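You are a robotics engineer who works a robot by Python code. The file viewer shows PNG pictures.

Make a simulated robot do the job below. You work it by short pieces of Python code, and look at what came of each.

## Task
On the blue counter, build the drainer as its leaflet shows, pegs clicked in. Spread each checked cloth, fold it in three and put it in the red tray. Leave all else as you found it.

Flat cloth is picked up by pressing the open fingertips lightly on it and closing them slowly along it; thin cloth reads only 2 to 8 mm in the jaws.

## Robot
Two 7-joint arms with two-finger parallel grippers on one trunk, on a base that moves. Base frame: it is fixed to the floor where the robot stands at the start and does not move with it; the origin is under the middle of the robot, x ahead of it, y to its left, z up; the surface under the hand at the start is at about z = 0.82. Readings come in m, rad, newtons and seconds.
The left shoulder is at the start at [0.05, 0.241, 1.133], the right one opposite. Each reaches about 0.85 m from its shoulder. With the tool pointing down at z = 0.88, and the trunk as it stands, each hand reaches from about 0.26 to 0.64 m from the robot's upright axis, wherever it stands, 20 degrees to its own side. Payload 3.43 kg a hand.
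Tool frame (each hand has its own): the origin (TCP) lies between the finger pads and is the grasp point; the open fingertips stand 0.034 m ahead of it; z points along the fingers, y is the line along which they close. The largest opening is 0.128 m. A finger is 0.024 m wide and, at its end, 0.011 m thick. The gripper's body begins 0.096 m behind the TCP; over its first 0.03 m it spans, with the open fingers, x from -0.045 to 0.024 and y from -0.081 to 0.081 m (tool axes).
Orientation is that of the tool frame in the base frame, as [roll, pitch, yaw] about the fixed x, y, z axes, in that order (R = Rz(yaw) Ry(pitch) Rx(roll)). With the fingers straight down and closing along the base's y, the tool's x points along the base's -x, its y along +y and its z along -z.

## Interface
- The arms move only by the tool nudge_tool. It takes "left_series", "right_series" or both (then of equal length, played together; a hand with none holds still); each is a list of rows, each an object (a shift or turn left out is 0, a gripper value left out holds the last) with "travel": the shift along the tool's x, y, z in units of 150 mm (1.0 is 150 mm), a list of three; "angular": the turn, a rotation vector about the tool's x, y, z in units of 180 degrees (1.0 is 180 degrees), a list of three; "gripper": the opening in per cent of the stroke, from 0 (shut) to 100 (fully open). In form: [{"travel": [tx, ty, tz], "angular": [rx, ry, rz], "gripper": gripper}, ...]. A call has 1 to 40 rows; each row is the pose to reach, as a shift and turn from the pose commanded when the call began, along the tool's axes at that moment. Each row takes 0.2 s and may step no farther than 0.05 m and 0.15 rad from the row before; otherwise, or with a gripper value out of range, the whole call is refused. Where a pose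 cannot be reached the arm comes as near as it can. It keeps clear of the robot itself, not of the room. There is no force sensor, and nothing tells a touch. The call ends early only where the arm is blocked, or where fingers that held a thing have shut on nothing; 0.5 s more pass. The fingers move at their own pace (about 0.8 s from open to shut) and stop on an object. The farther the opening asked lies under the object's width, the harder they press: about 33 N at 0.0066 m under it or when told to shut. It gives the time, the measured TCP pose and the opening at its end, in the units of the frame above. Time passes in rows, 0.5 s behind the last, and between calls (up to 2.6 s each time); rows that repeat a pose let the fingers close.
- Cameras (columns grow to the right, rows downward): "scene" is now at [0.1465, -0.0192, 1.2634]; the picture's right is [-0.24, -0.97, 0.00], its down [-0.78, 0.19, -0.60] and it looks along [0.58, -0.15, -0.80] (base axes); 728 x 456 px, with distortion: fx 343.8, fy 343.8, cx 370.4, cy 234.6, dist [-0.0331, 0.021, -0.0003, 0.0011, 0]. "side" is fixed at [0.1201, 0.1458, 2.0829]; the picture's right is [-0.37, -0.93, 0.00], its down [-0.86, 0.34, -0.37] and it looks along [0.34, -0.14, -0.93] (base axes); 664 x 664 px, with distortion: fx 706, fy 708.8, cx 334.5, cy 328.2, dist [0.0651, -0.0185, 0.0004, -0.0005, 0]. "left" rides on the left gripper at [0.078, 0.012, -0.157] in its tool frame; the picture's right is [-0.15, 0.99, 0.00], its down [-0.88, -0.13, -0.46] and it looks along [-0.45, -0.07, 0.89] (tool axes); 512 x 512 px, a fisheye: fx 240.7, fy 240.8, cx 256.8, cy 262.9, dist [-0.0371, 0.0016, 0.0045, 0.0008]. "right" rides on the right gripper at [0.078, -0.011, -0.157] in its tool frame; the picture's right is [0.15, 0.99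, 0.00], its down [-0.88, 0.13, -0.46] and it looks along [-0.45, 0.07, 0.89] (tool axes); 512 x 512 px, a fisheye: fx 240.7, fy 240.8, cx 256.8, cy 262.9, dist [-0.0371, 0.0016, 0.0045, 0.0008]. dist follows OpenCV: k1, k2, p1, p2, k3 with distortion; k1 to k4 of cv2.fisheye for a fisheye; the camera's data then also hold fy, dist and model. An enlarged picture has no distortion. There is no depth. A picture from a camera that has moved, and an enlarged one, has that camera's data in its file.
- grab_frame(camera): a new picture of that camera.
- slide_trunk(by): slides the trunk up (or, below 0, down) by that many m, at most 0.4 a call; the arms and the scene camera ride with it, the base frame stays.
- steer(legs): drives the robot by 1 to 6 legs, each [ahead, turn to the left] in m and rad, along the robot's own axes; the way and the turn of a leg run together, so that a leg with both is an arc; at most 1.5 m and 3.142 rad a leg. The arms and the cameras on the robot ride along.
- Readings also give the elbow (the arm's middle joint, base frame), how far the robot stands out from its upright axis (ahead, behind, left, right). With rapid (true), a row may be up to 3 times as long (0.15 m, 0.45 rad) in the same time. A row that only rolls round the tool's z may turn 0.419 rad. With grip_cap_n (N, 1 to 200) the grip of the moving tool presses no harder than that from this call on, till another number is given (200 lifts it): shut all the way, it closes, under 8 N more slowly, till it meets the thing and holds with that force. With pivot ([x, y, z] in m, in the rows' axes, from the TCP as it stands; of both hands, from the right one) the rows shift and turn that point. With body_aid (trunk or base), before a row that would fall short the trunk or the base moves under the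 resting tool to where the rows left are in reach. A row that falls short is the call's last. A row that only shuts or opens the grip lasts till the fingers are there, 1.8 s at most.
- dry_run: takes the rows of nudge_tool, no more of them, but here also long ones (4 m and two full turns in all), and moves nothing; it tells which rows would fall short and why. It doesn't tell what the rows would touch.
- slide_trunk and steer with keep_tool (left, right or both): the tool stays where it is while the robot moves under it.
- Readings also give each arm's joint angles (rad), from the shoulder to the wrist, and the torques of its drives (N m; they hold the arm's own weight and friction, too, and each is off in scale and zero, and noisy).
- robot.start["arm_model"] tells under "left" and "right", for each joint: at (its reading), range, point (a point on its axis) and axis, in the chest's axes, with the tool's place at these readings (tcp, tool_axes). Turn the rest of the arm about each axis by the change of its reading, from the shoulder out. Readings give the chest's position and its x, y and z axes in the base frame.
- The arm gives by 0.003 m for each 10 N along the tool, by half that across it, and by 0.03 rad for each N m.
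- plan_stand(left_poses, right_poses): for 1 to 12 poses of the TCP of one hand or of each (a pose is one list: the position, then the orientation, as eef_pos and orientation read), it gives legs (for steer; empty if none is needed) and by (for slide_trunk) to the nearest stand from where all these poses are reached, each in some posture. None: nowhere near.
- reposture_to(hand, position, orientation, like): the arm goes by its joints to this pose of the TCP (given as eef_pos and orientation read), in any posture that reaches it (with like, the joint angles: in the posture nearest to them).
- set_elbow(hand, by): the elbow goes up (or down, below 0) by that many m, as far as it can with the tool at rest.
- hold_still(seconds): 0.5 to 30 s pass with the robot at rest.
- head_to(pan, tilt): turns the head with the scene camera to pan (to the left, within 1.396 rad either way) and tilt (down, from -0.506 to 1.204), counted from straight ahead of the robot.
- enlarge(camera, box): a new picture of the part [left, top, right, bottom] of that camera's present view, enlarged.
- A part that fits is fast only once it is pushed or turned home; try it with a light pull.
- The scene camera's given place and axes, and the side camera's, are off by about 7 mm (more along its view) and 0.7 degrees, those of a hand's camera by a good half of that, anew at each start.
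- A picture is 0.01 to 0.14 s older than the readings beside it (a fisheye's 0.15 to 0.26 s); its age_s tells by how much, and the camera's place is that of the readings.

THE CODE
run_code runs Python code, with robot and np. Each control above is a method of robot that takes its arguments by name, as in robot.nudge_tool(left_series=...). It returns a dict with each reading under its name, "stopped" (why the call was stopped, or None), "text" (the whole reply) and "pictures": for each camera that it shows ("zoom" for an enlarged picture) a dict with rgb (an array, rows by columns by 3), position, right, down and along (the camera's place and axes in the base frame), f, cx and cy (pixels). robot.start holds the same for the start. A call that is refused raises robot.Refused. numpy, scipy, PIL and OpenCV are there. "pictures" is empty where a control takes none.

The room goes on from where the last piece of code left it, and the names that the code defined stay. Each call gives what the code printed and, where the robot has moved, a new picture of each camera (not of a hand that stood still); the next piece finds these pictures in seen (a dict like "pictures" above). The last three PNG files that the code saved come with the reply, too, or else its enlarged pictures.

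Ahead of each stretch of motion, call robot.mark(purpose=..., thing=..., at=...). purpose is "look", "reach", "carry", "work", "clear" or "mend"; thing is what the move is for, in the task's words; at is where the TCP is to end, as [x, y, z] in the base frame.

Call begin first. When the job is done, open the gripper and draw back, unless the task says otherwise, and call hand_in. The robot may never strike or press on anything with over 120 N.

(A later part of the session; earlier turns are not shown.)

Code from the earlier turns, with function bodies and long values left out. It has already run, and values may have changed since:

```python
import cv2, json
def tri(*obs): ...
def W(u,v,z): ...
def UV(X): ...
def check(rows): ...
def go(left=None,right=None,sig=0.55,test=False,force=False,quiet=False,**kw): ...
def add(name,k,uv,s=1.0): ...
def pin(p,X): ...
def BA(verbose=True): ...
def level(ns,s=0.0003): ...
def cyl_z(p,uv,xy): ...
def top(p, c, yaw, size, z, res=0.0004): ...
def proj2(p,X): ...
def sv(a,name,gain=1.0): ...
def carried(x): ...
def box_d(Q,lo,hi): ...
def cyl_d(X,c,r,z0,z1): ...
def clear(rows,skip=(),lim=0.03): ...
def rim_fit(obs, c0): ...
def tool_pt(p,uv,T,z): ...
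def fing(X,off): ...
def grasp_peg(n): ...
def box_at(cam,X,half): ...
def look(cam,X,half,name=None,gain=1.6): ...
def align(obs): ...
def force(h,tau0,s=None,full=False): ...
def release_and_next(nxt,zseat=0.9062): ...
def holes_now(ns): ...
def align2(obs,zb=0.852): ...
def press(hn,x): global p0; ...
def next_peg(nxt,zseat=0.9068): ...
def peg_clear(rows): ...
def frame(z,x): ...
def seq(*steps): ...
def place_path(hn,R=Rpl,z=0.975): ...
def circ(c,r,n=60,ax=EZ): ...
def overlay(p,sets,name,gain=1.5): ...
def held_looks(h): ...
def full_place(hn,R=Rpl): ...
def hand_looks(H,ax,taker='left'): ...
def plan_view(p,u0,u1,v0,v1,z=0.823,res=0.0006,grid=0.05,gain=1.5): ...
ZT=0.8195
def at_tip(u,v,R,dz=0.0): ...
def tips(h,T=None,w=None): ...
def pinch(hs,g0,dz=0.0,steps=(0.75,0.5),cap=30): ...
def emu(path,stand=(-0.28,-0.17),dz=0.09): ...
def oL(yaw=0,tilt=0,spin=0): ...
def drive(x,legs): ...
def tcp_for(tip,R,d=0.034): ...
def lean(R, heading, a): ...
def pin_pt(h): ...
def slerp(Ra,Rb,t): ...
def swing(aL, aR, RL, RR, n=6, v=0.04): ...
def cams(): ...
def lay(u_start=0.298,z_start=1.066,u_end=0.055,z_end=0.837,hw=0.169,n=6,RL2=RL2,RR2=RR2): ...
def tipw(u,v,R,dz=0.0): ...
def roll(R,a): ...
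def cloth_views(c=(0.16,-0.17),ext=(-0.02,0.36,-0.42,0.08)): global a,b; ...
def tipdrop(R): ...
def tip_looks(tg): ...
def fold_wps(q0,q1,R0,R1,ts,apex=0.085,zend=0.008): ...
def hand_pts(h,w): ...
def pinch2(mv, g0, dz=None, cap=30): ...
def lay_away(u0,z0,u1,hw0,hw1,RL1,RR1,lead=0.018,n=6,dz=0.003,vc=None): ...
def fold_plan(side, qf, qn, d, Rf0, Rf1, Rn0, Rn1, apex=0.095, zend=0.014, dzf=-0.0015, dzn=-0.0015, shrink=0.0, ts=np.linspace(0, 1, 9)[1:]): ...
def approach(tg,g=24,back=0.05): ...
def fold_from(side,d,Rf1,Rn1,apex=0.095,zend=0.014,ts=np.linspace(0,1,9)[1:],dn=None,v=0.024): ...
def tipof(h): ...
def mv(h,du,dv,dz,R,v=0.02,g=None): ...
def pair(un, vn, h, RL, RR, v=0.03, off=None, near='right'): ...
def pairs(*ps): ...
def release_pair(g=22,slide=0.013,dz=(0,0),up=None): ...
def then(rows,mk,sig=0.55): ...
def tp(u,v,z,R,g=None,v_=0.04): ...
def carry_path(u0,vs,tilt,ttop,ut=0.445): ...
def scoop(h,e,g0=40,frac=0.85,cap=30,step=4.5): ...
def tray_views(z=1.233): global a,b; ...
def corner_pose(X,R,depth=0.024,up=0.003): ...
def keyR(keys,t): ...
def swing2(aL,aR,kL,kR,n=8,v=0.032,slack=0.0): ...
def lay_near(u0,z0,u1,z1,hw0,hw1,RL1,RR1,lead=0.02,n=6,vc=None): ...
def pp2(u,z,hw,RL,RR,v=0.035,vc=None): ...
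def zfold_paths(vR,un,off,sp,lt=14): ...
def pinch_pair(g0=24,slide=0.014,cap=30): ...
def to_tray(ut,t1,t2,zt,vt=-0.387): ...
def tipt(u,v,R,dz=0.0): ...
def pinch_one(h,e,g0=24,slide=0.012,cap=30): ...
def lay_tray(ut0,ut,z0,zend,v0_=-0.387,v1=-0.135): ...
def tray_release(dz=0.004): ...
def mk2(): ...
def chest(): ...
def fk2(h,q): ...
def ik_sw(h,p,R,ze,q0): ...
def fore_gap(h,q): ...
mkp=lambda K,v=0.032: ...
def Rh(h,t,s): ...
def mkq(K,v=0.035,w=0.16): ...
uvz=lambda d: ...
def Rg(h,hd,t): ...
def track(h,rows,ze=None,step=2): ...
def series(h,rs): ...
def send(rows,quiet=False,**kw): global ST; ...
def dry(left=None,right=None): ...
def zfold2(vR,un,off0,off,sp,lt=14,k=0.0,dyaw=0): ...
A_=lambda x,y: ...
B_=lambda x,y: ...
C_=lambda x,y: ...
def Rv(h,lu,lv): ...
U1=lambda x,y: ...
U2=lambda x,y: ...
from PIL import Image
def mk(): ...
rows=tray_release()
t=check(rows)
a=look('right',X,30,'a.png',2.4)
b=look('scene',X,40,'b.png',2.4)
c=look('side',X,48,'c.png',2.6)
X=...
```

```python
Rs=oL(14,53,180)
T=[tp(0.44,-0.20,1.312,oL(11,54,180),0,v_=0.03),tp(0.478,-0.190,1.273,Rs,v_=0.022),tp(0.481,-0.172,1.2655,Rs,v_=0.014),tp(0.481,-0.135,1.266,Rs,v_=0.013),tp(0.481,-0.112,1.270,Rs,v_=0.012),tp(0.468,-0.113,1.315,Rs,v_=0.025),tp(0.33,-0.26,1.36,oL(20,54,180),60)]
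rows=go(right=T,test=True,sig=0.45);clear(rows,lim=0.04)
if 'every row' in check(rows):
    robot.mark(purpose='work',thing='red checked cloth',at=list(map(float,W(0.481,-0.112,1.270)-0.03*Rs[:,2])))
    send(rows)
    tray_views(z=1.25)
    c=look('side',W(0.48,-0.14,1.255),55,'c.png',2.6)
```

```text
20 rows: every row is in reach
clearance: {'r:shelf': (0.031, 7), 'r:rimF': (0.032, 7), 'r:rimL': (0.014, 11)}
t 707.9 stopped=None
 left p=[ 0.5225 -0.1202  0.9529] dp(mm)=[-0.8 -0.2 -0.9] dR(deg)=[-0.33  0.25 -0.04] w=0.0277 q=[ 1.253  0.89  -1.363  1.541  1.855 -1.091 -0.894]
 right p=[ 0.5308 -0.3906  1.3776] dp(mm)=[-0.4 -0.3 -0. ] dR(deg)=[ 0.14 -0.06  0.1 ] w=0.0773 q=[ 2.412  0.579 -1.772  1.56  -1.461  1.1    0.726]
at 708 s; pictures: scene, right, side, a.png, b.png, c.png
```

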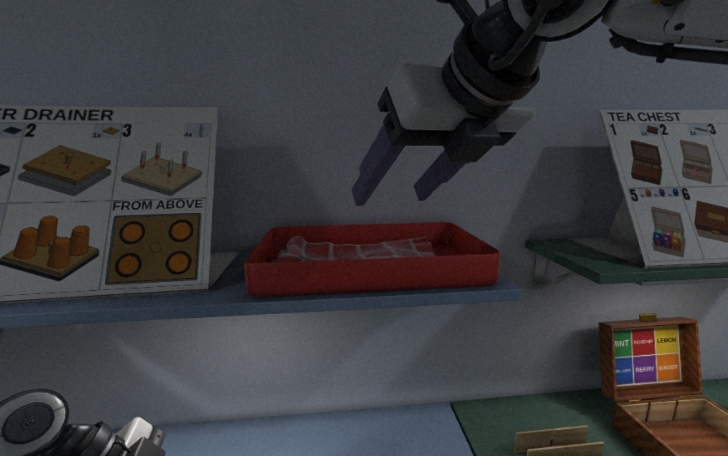

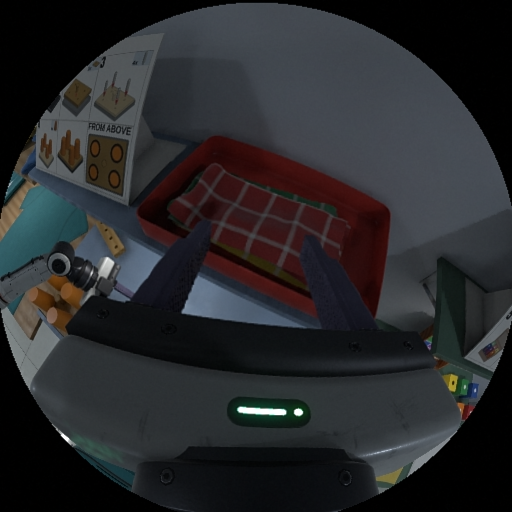

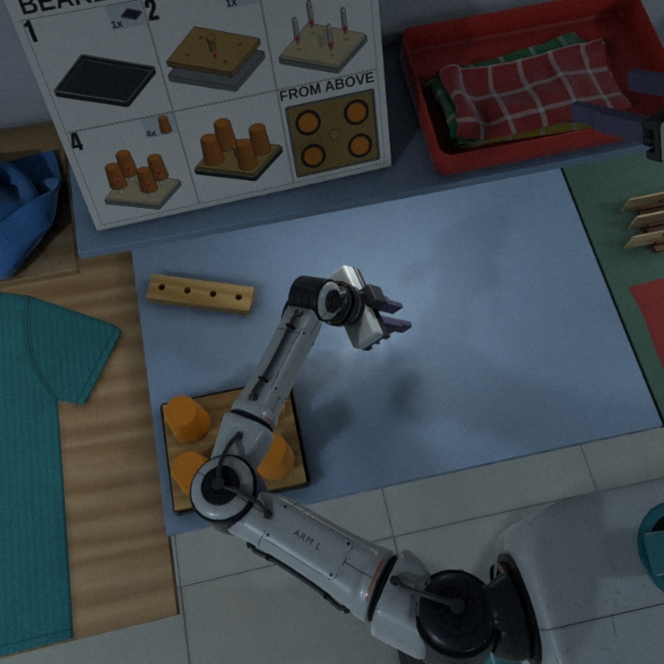

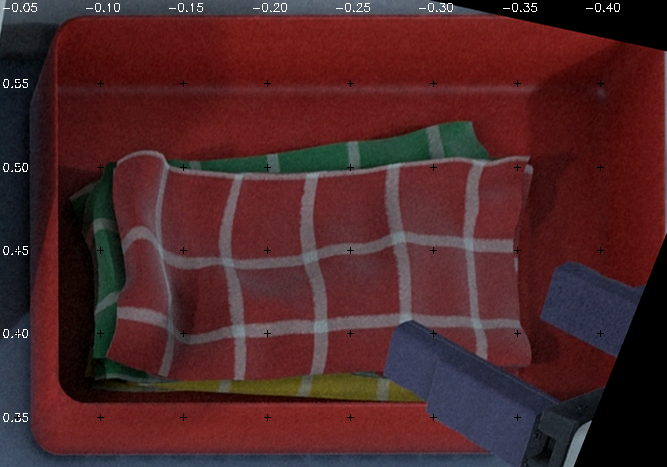

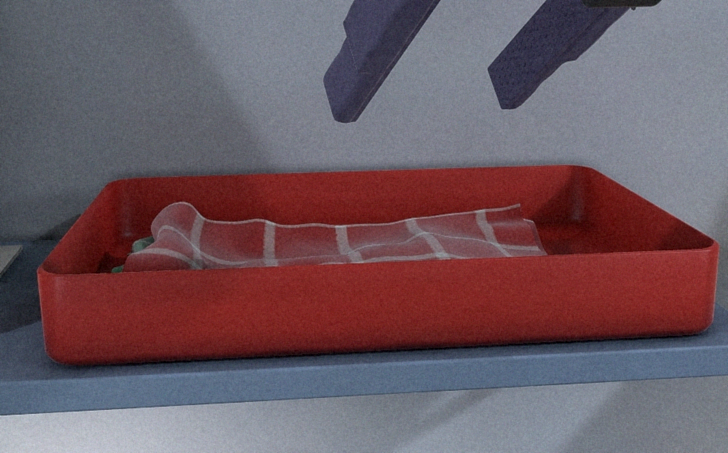

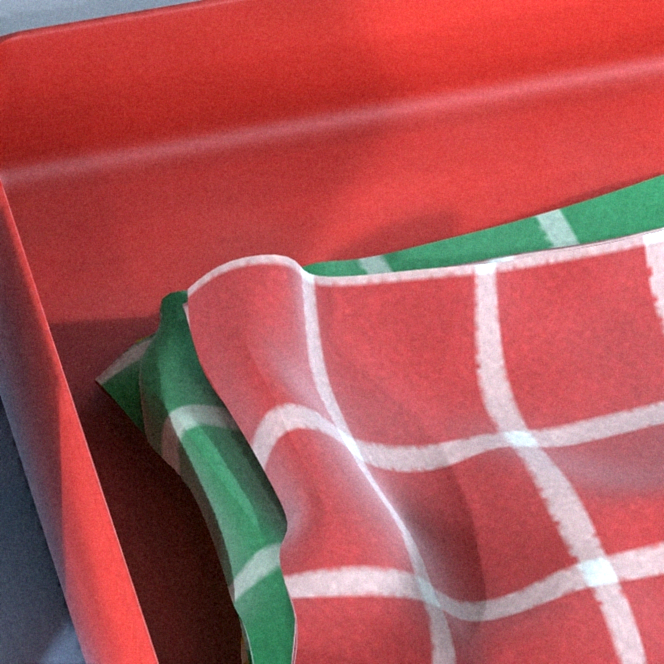

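```python
Lw=[tp(0.21,-0.015,ZT+0.15,oL(-72,36,0),70),tp(0.15,-0.01,ZT+0.19,oL(-65,36,0))]
Rw=[tp(0.265,-0.325,1.345,oL(33,54,180),70),tp(0.19,-0.37,1.27,oL(50,55,180))]
rows=go(left=Lw,right=Rw,test=True);clear(rows,lim=0.08)
if 'every row' in check(rows):
    robot.mark(purpose='clear',thing='red checked cloth',at=list(map(float,rows['right'][-1][0])))
    send(rows)
    tray_views(z=1.25)
    c=look('side',W(0.12,0.32,0.87),110,'c.png',1.9)
```

```text
8 rows: every row is in reach
clearance: {'l:shelf': (0.062, 0), 'r:rimF': (0.07, 1)}
t 709.9 stopped=None
 left p=[ 0.4115 -0.0939  1.0331] dp(mm)=[-0.2 -0.4 -0.7] dR(deg)=[ 0.19  0.03 -0.05] w=0.0891 q=[ 1.339  1.267 -1.304  2.203  1.686 -1.038 -0.246]
 right p=[ 0.3806 -0.4883  1.2873] dp(mm)=[-0.3  0.1  0.1] dR(deg)=[-0.02 -0.25 -0.02] w=0.0893 q=[ 2.269  1.34  -1.635  2.028 -1.052  1.077 -0.082]
at 710 s; pictures: scene, right, left, side, a.png, b.png, c.png
```

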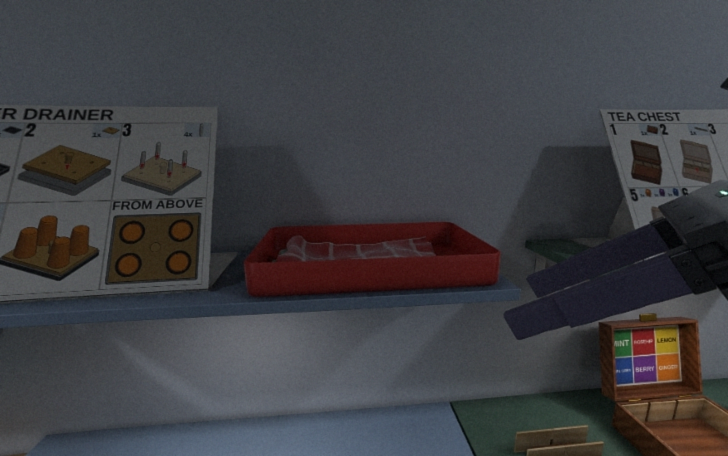

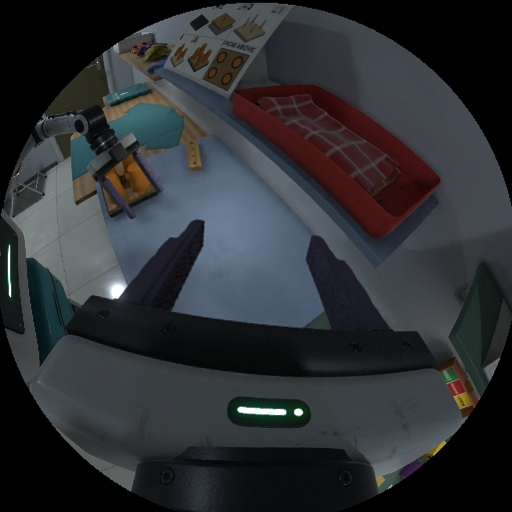

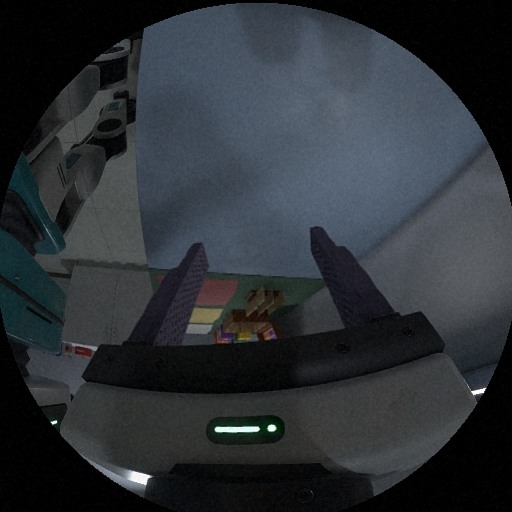

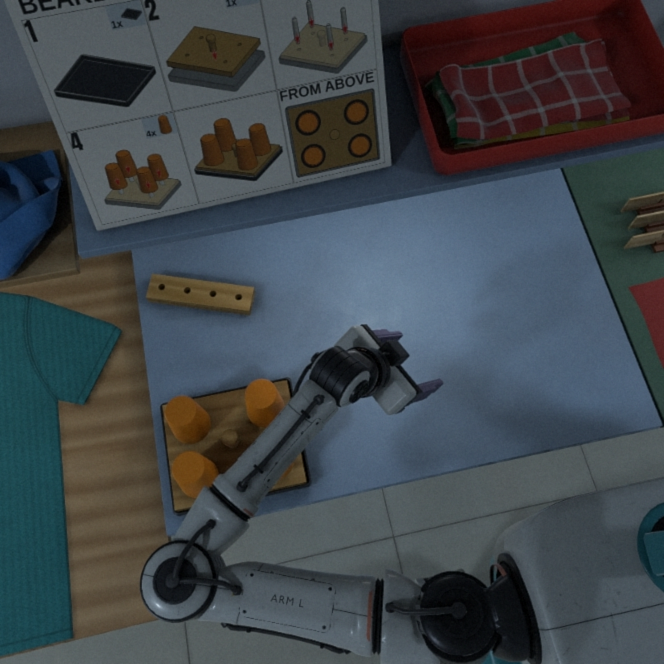

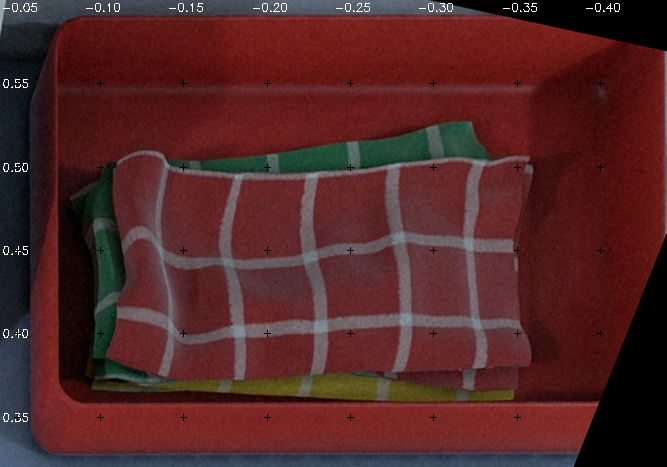

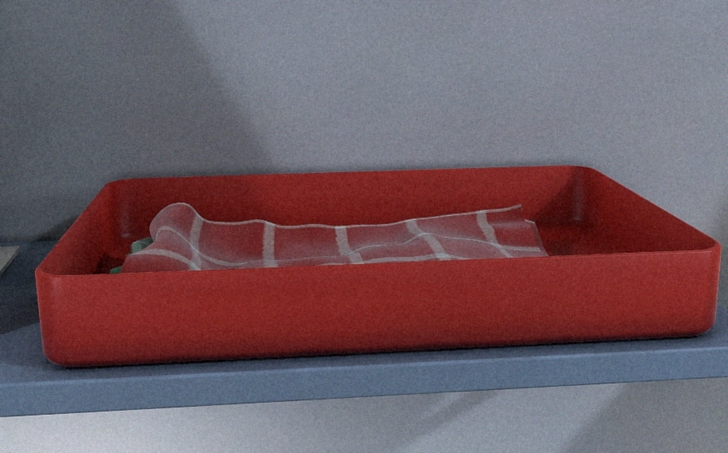

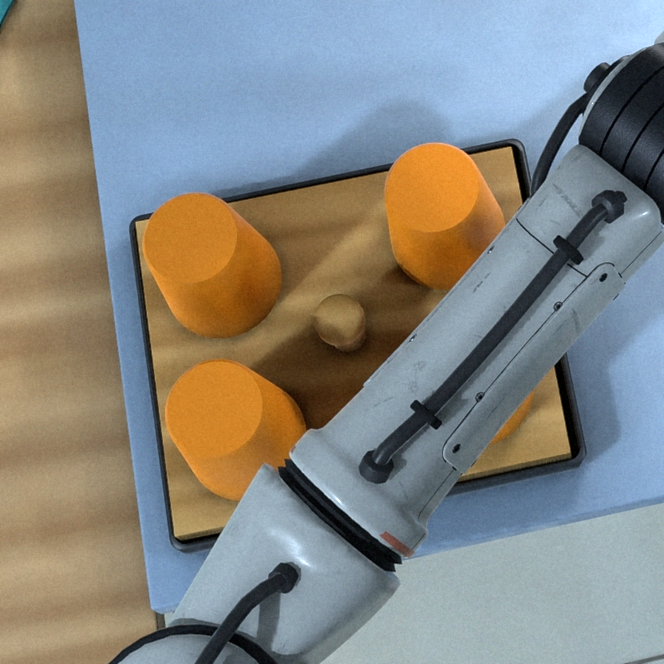

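```python
s0=np.asarray(robot.start['pictures']['side']['rgb']).astype(float);s1=np.asarray(robot.grab_frame(camera='side')['pictures']['side']['rgb']).astype(float)
Image.fromarray(np.clip(np.hstack([s0,s1])*1.6,0,255).astype(np.uint8)).save('a.png')
Image.fromarray(np.clip(np.abs(cv2.GaussianBlur(s0,(0,0),1)-cv2.GaussianBlur(s1,(0,0),1))*4,0,255).astype(np.uint8)).save('b.png')
```

```text
at 710 s; pictures: a.png, b.png
```

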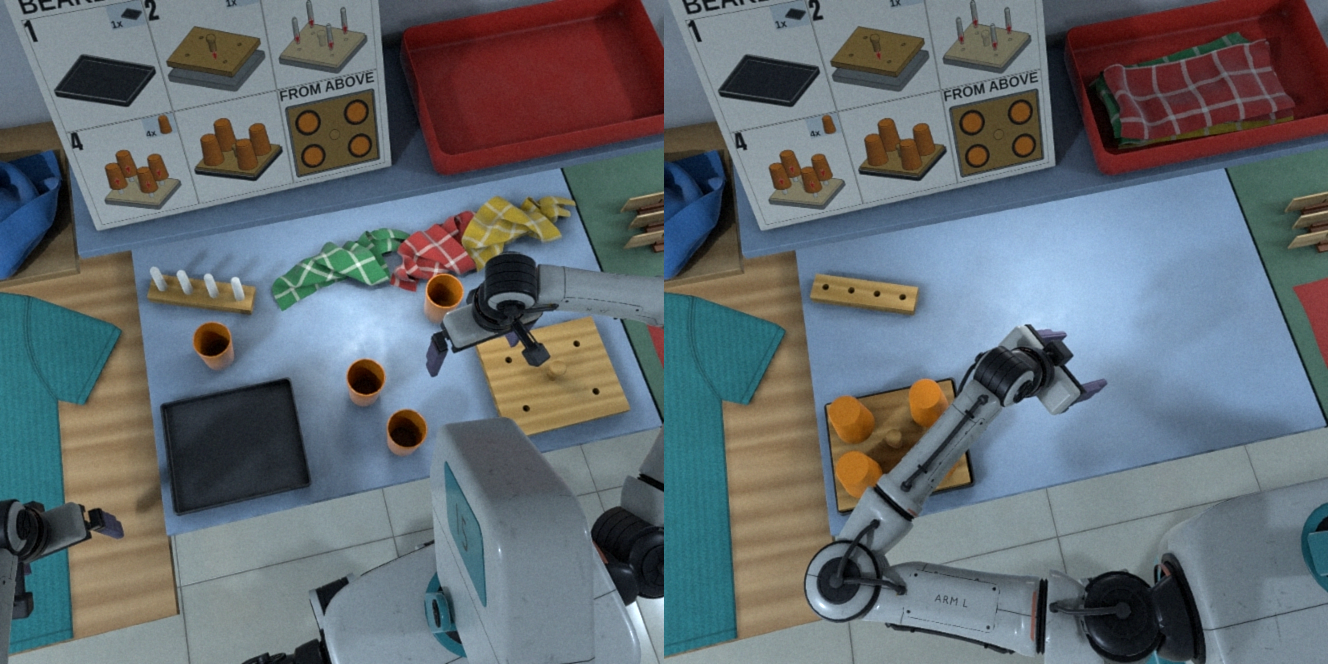

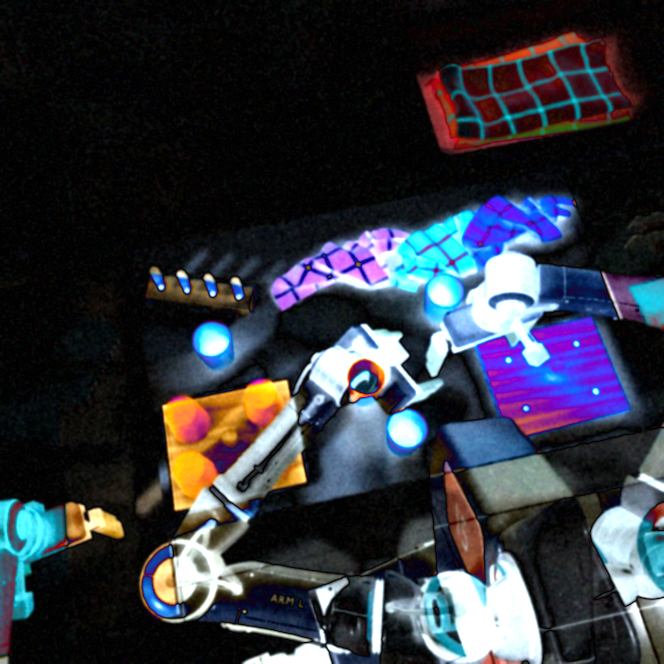

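Request:
hand_in()

```text
Handed in.
```

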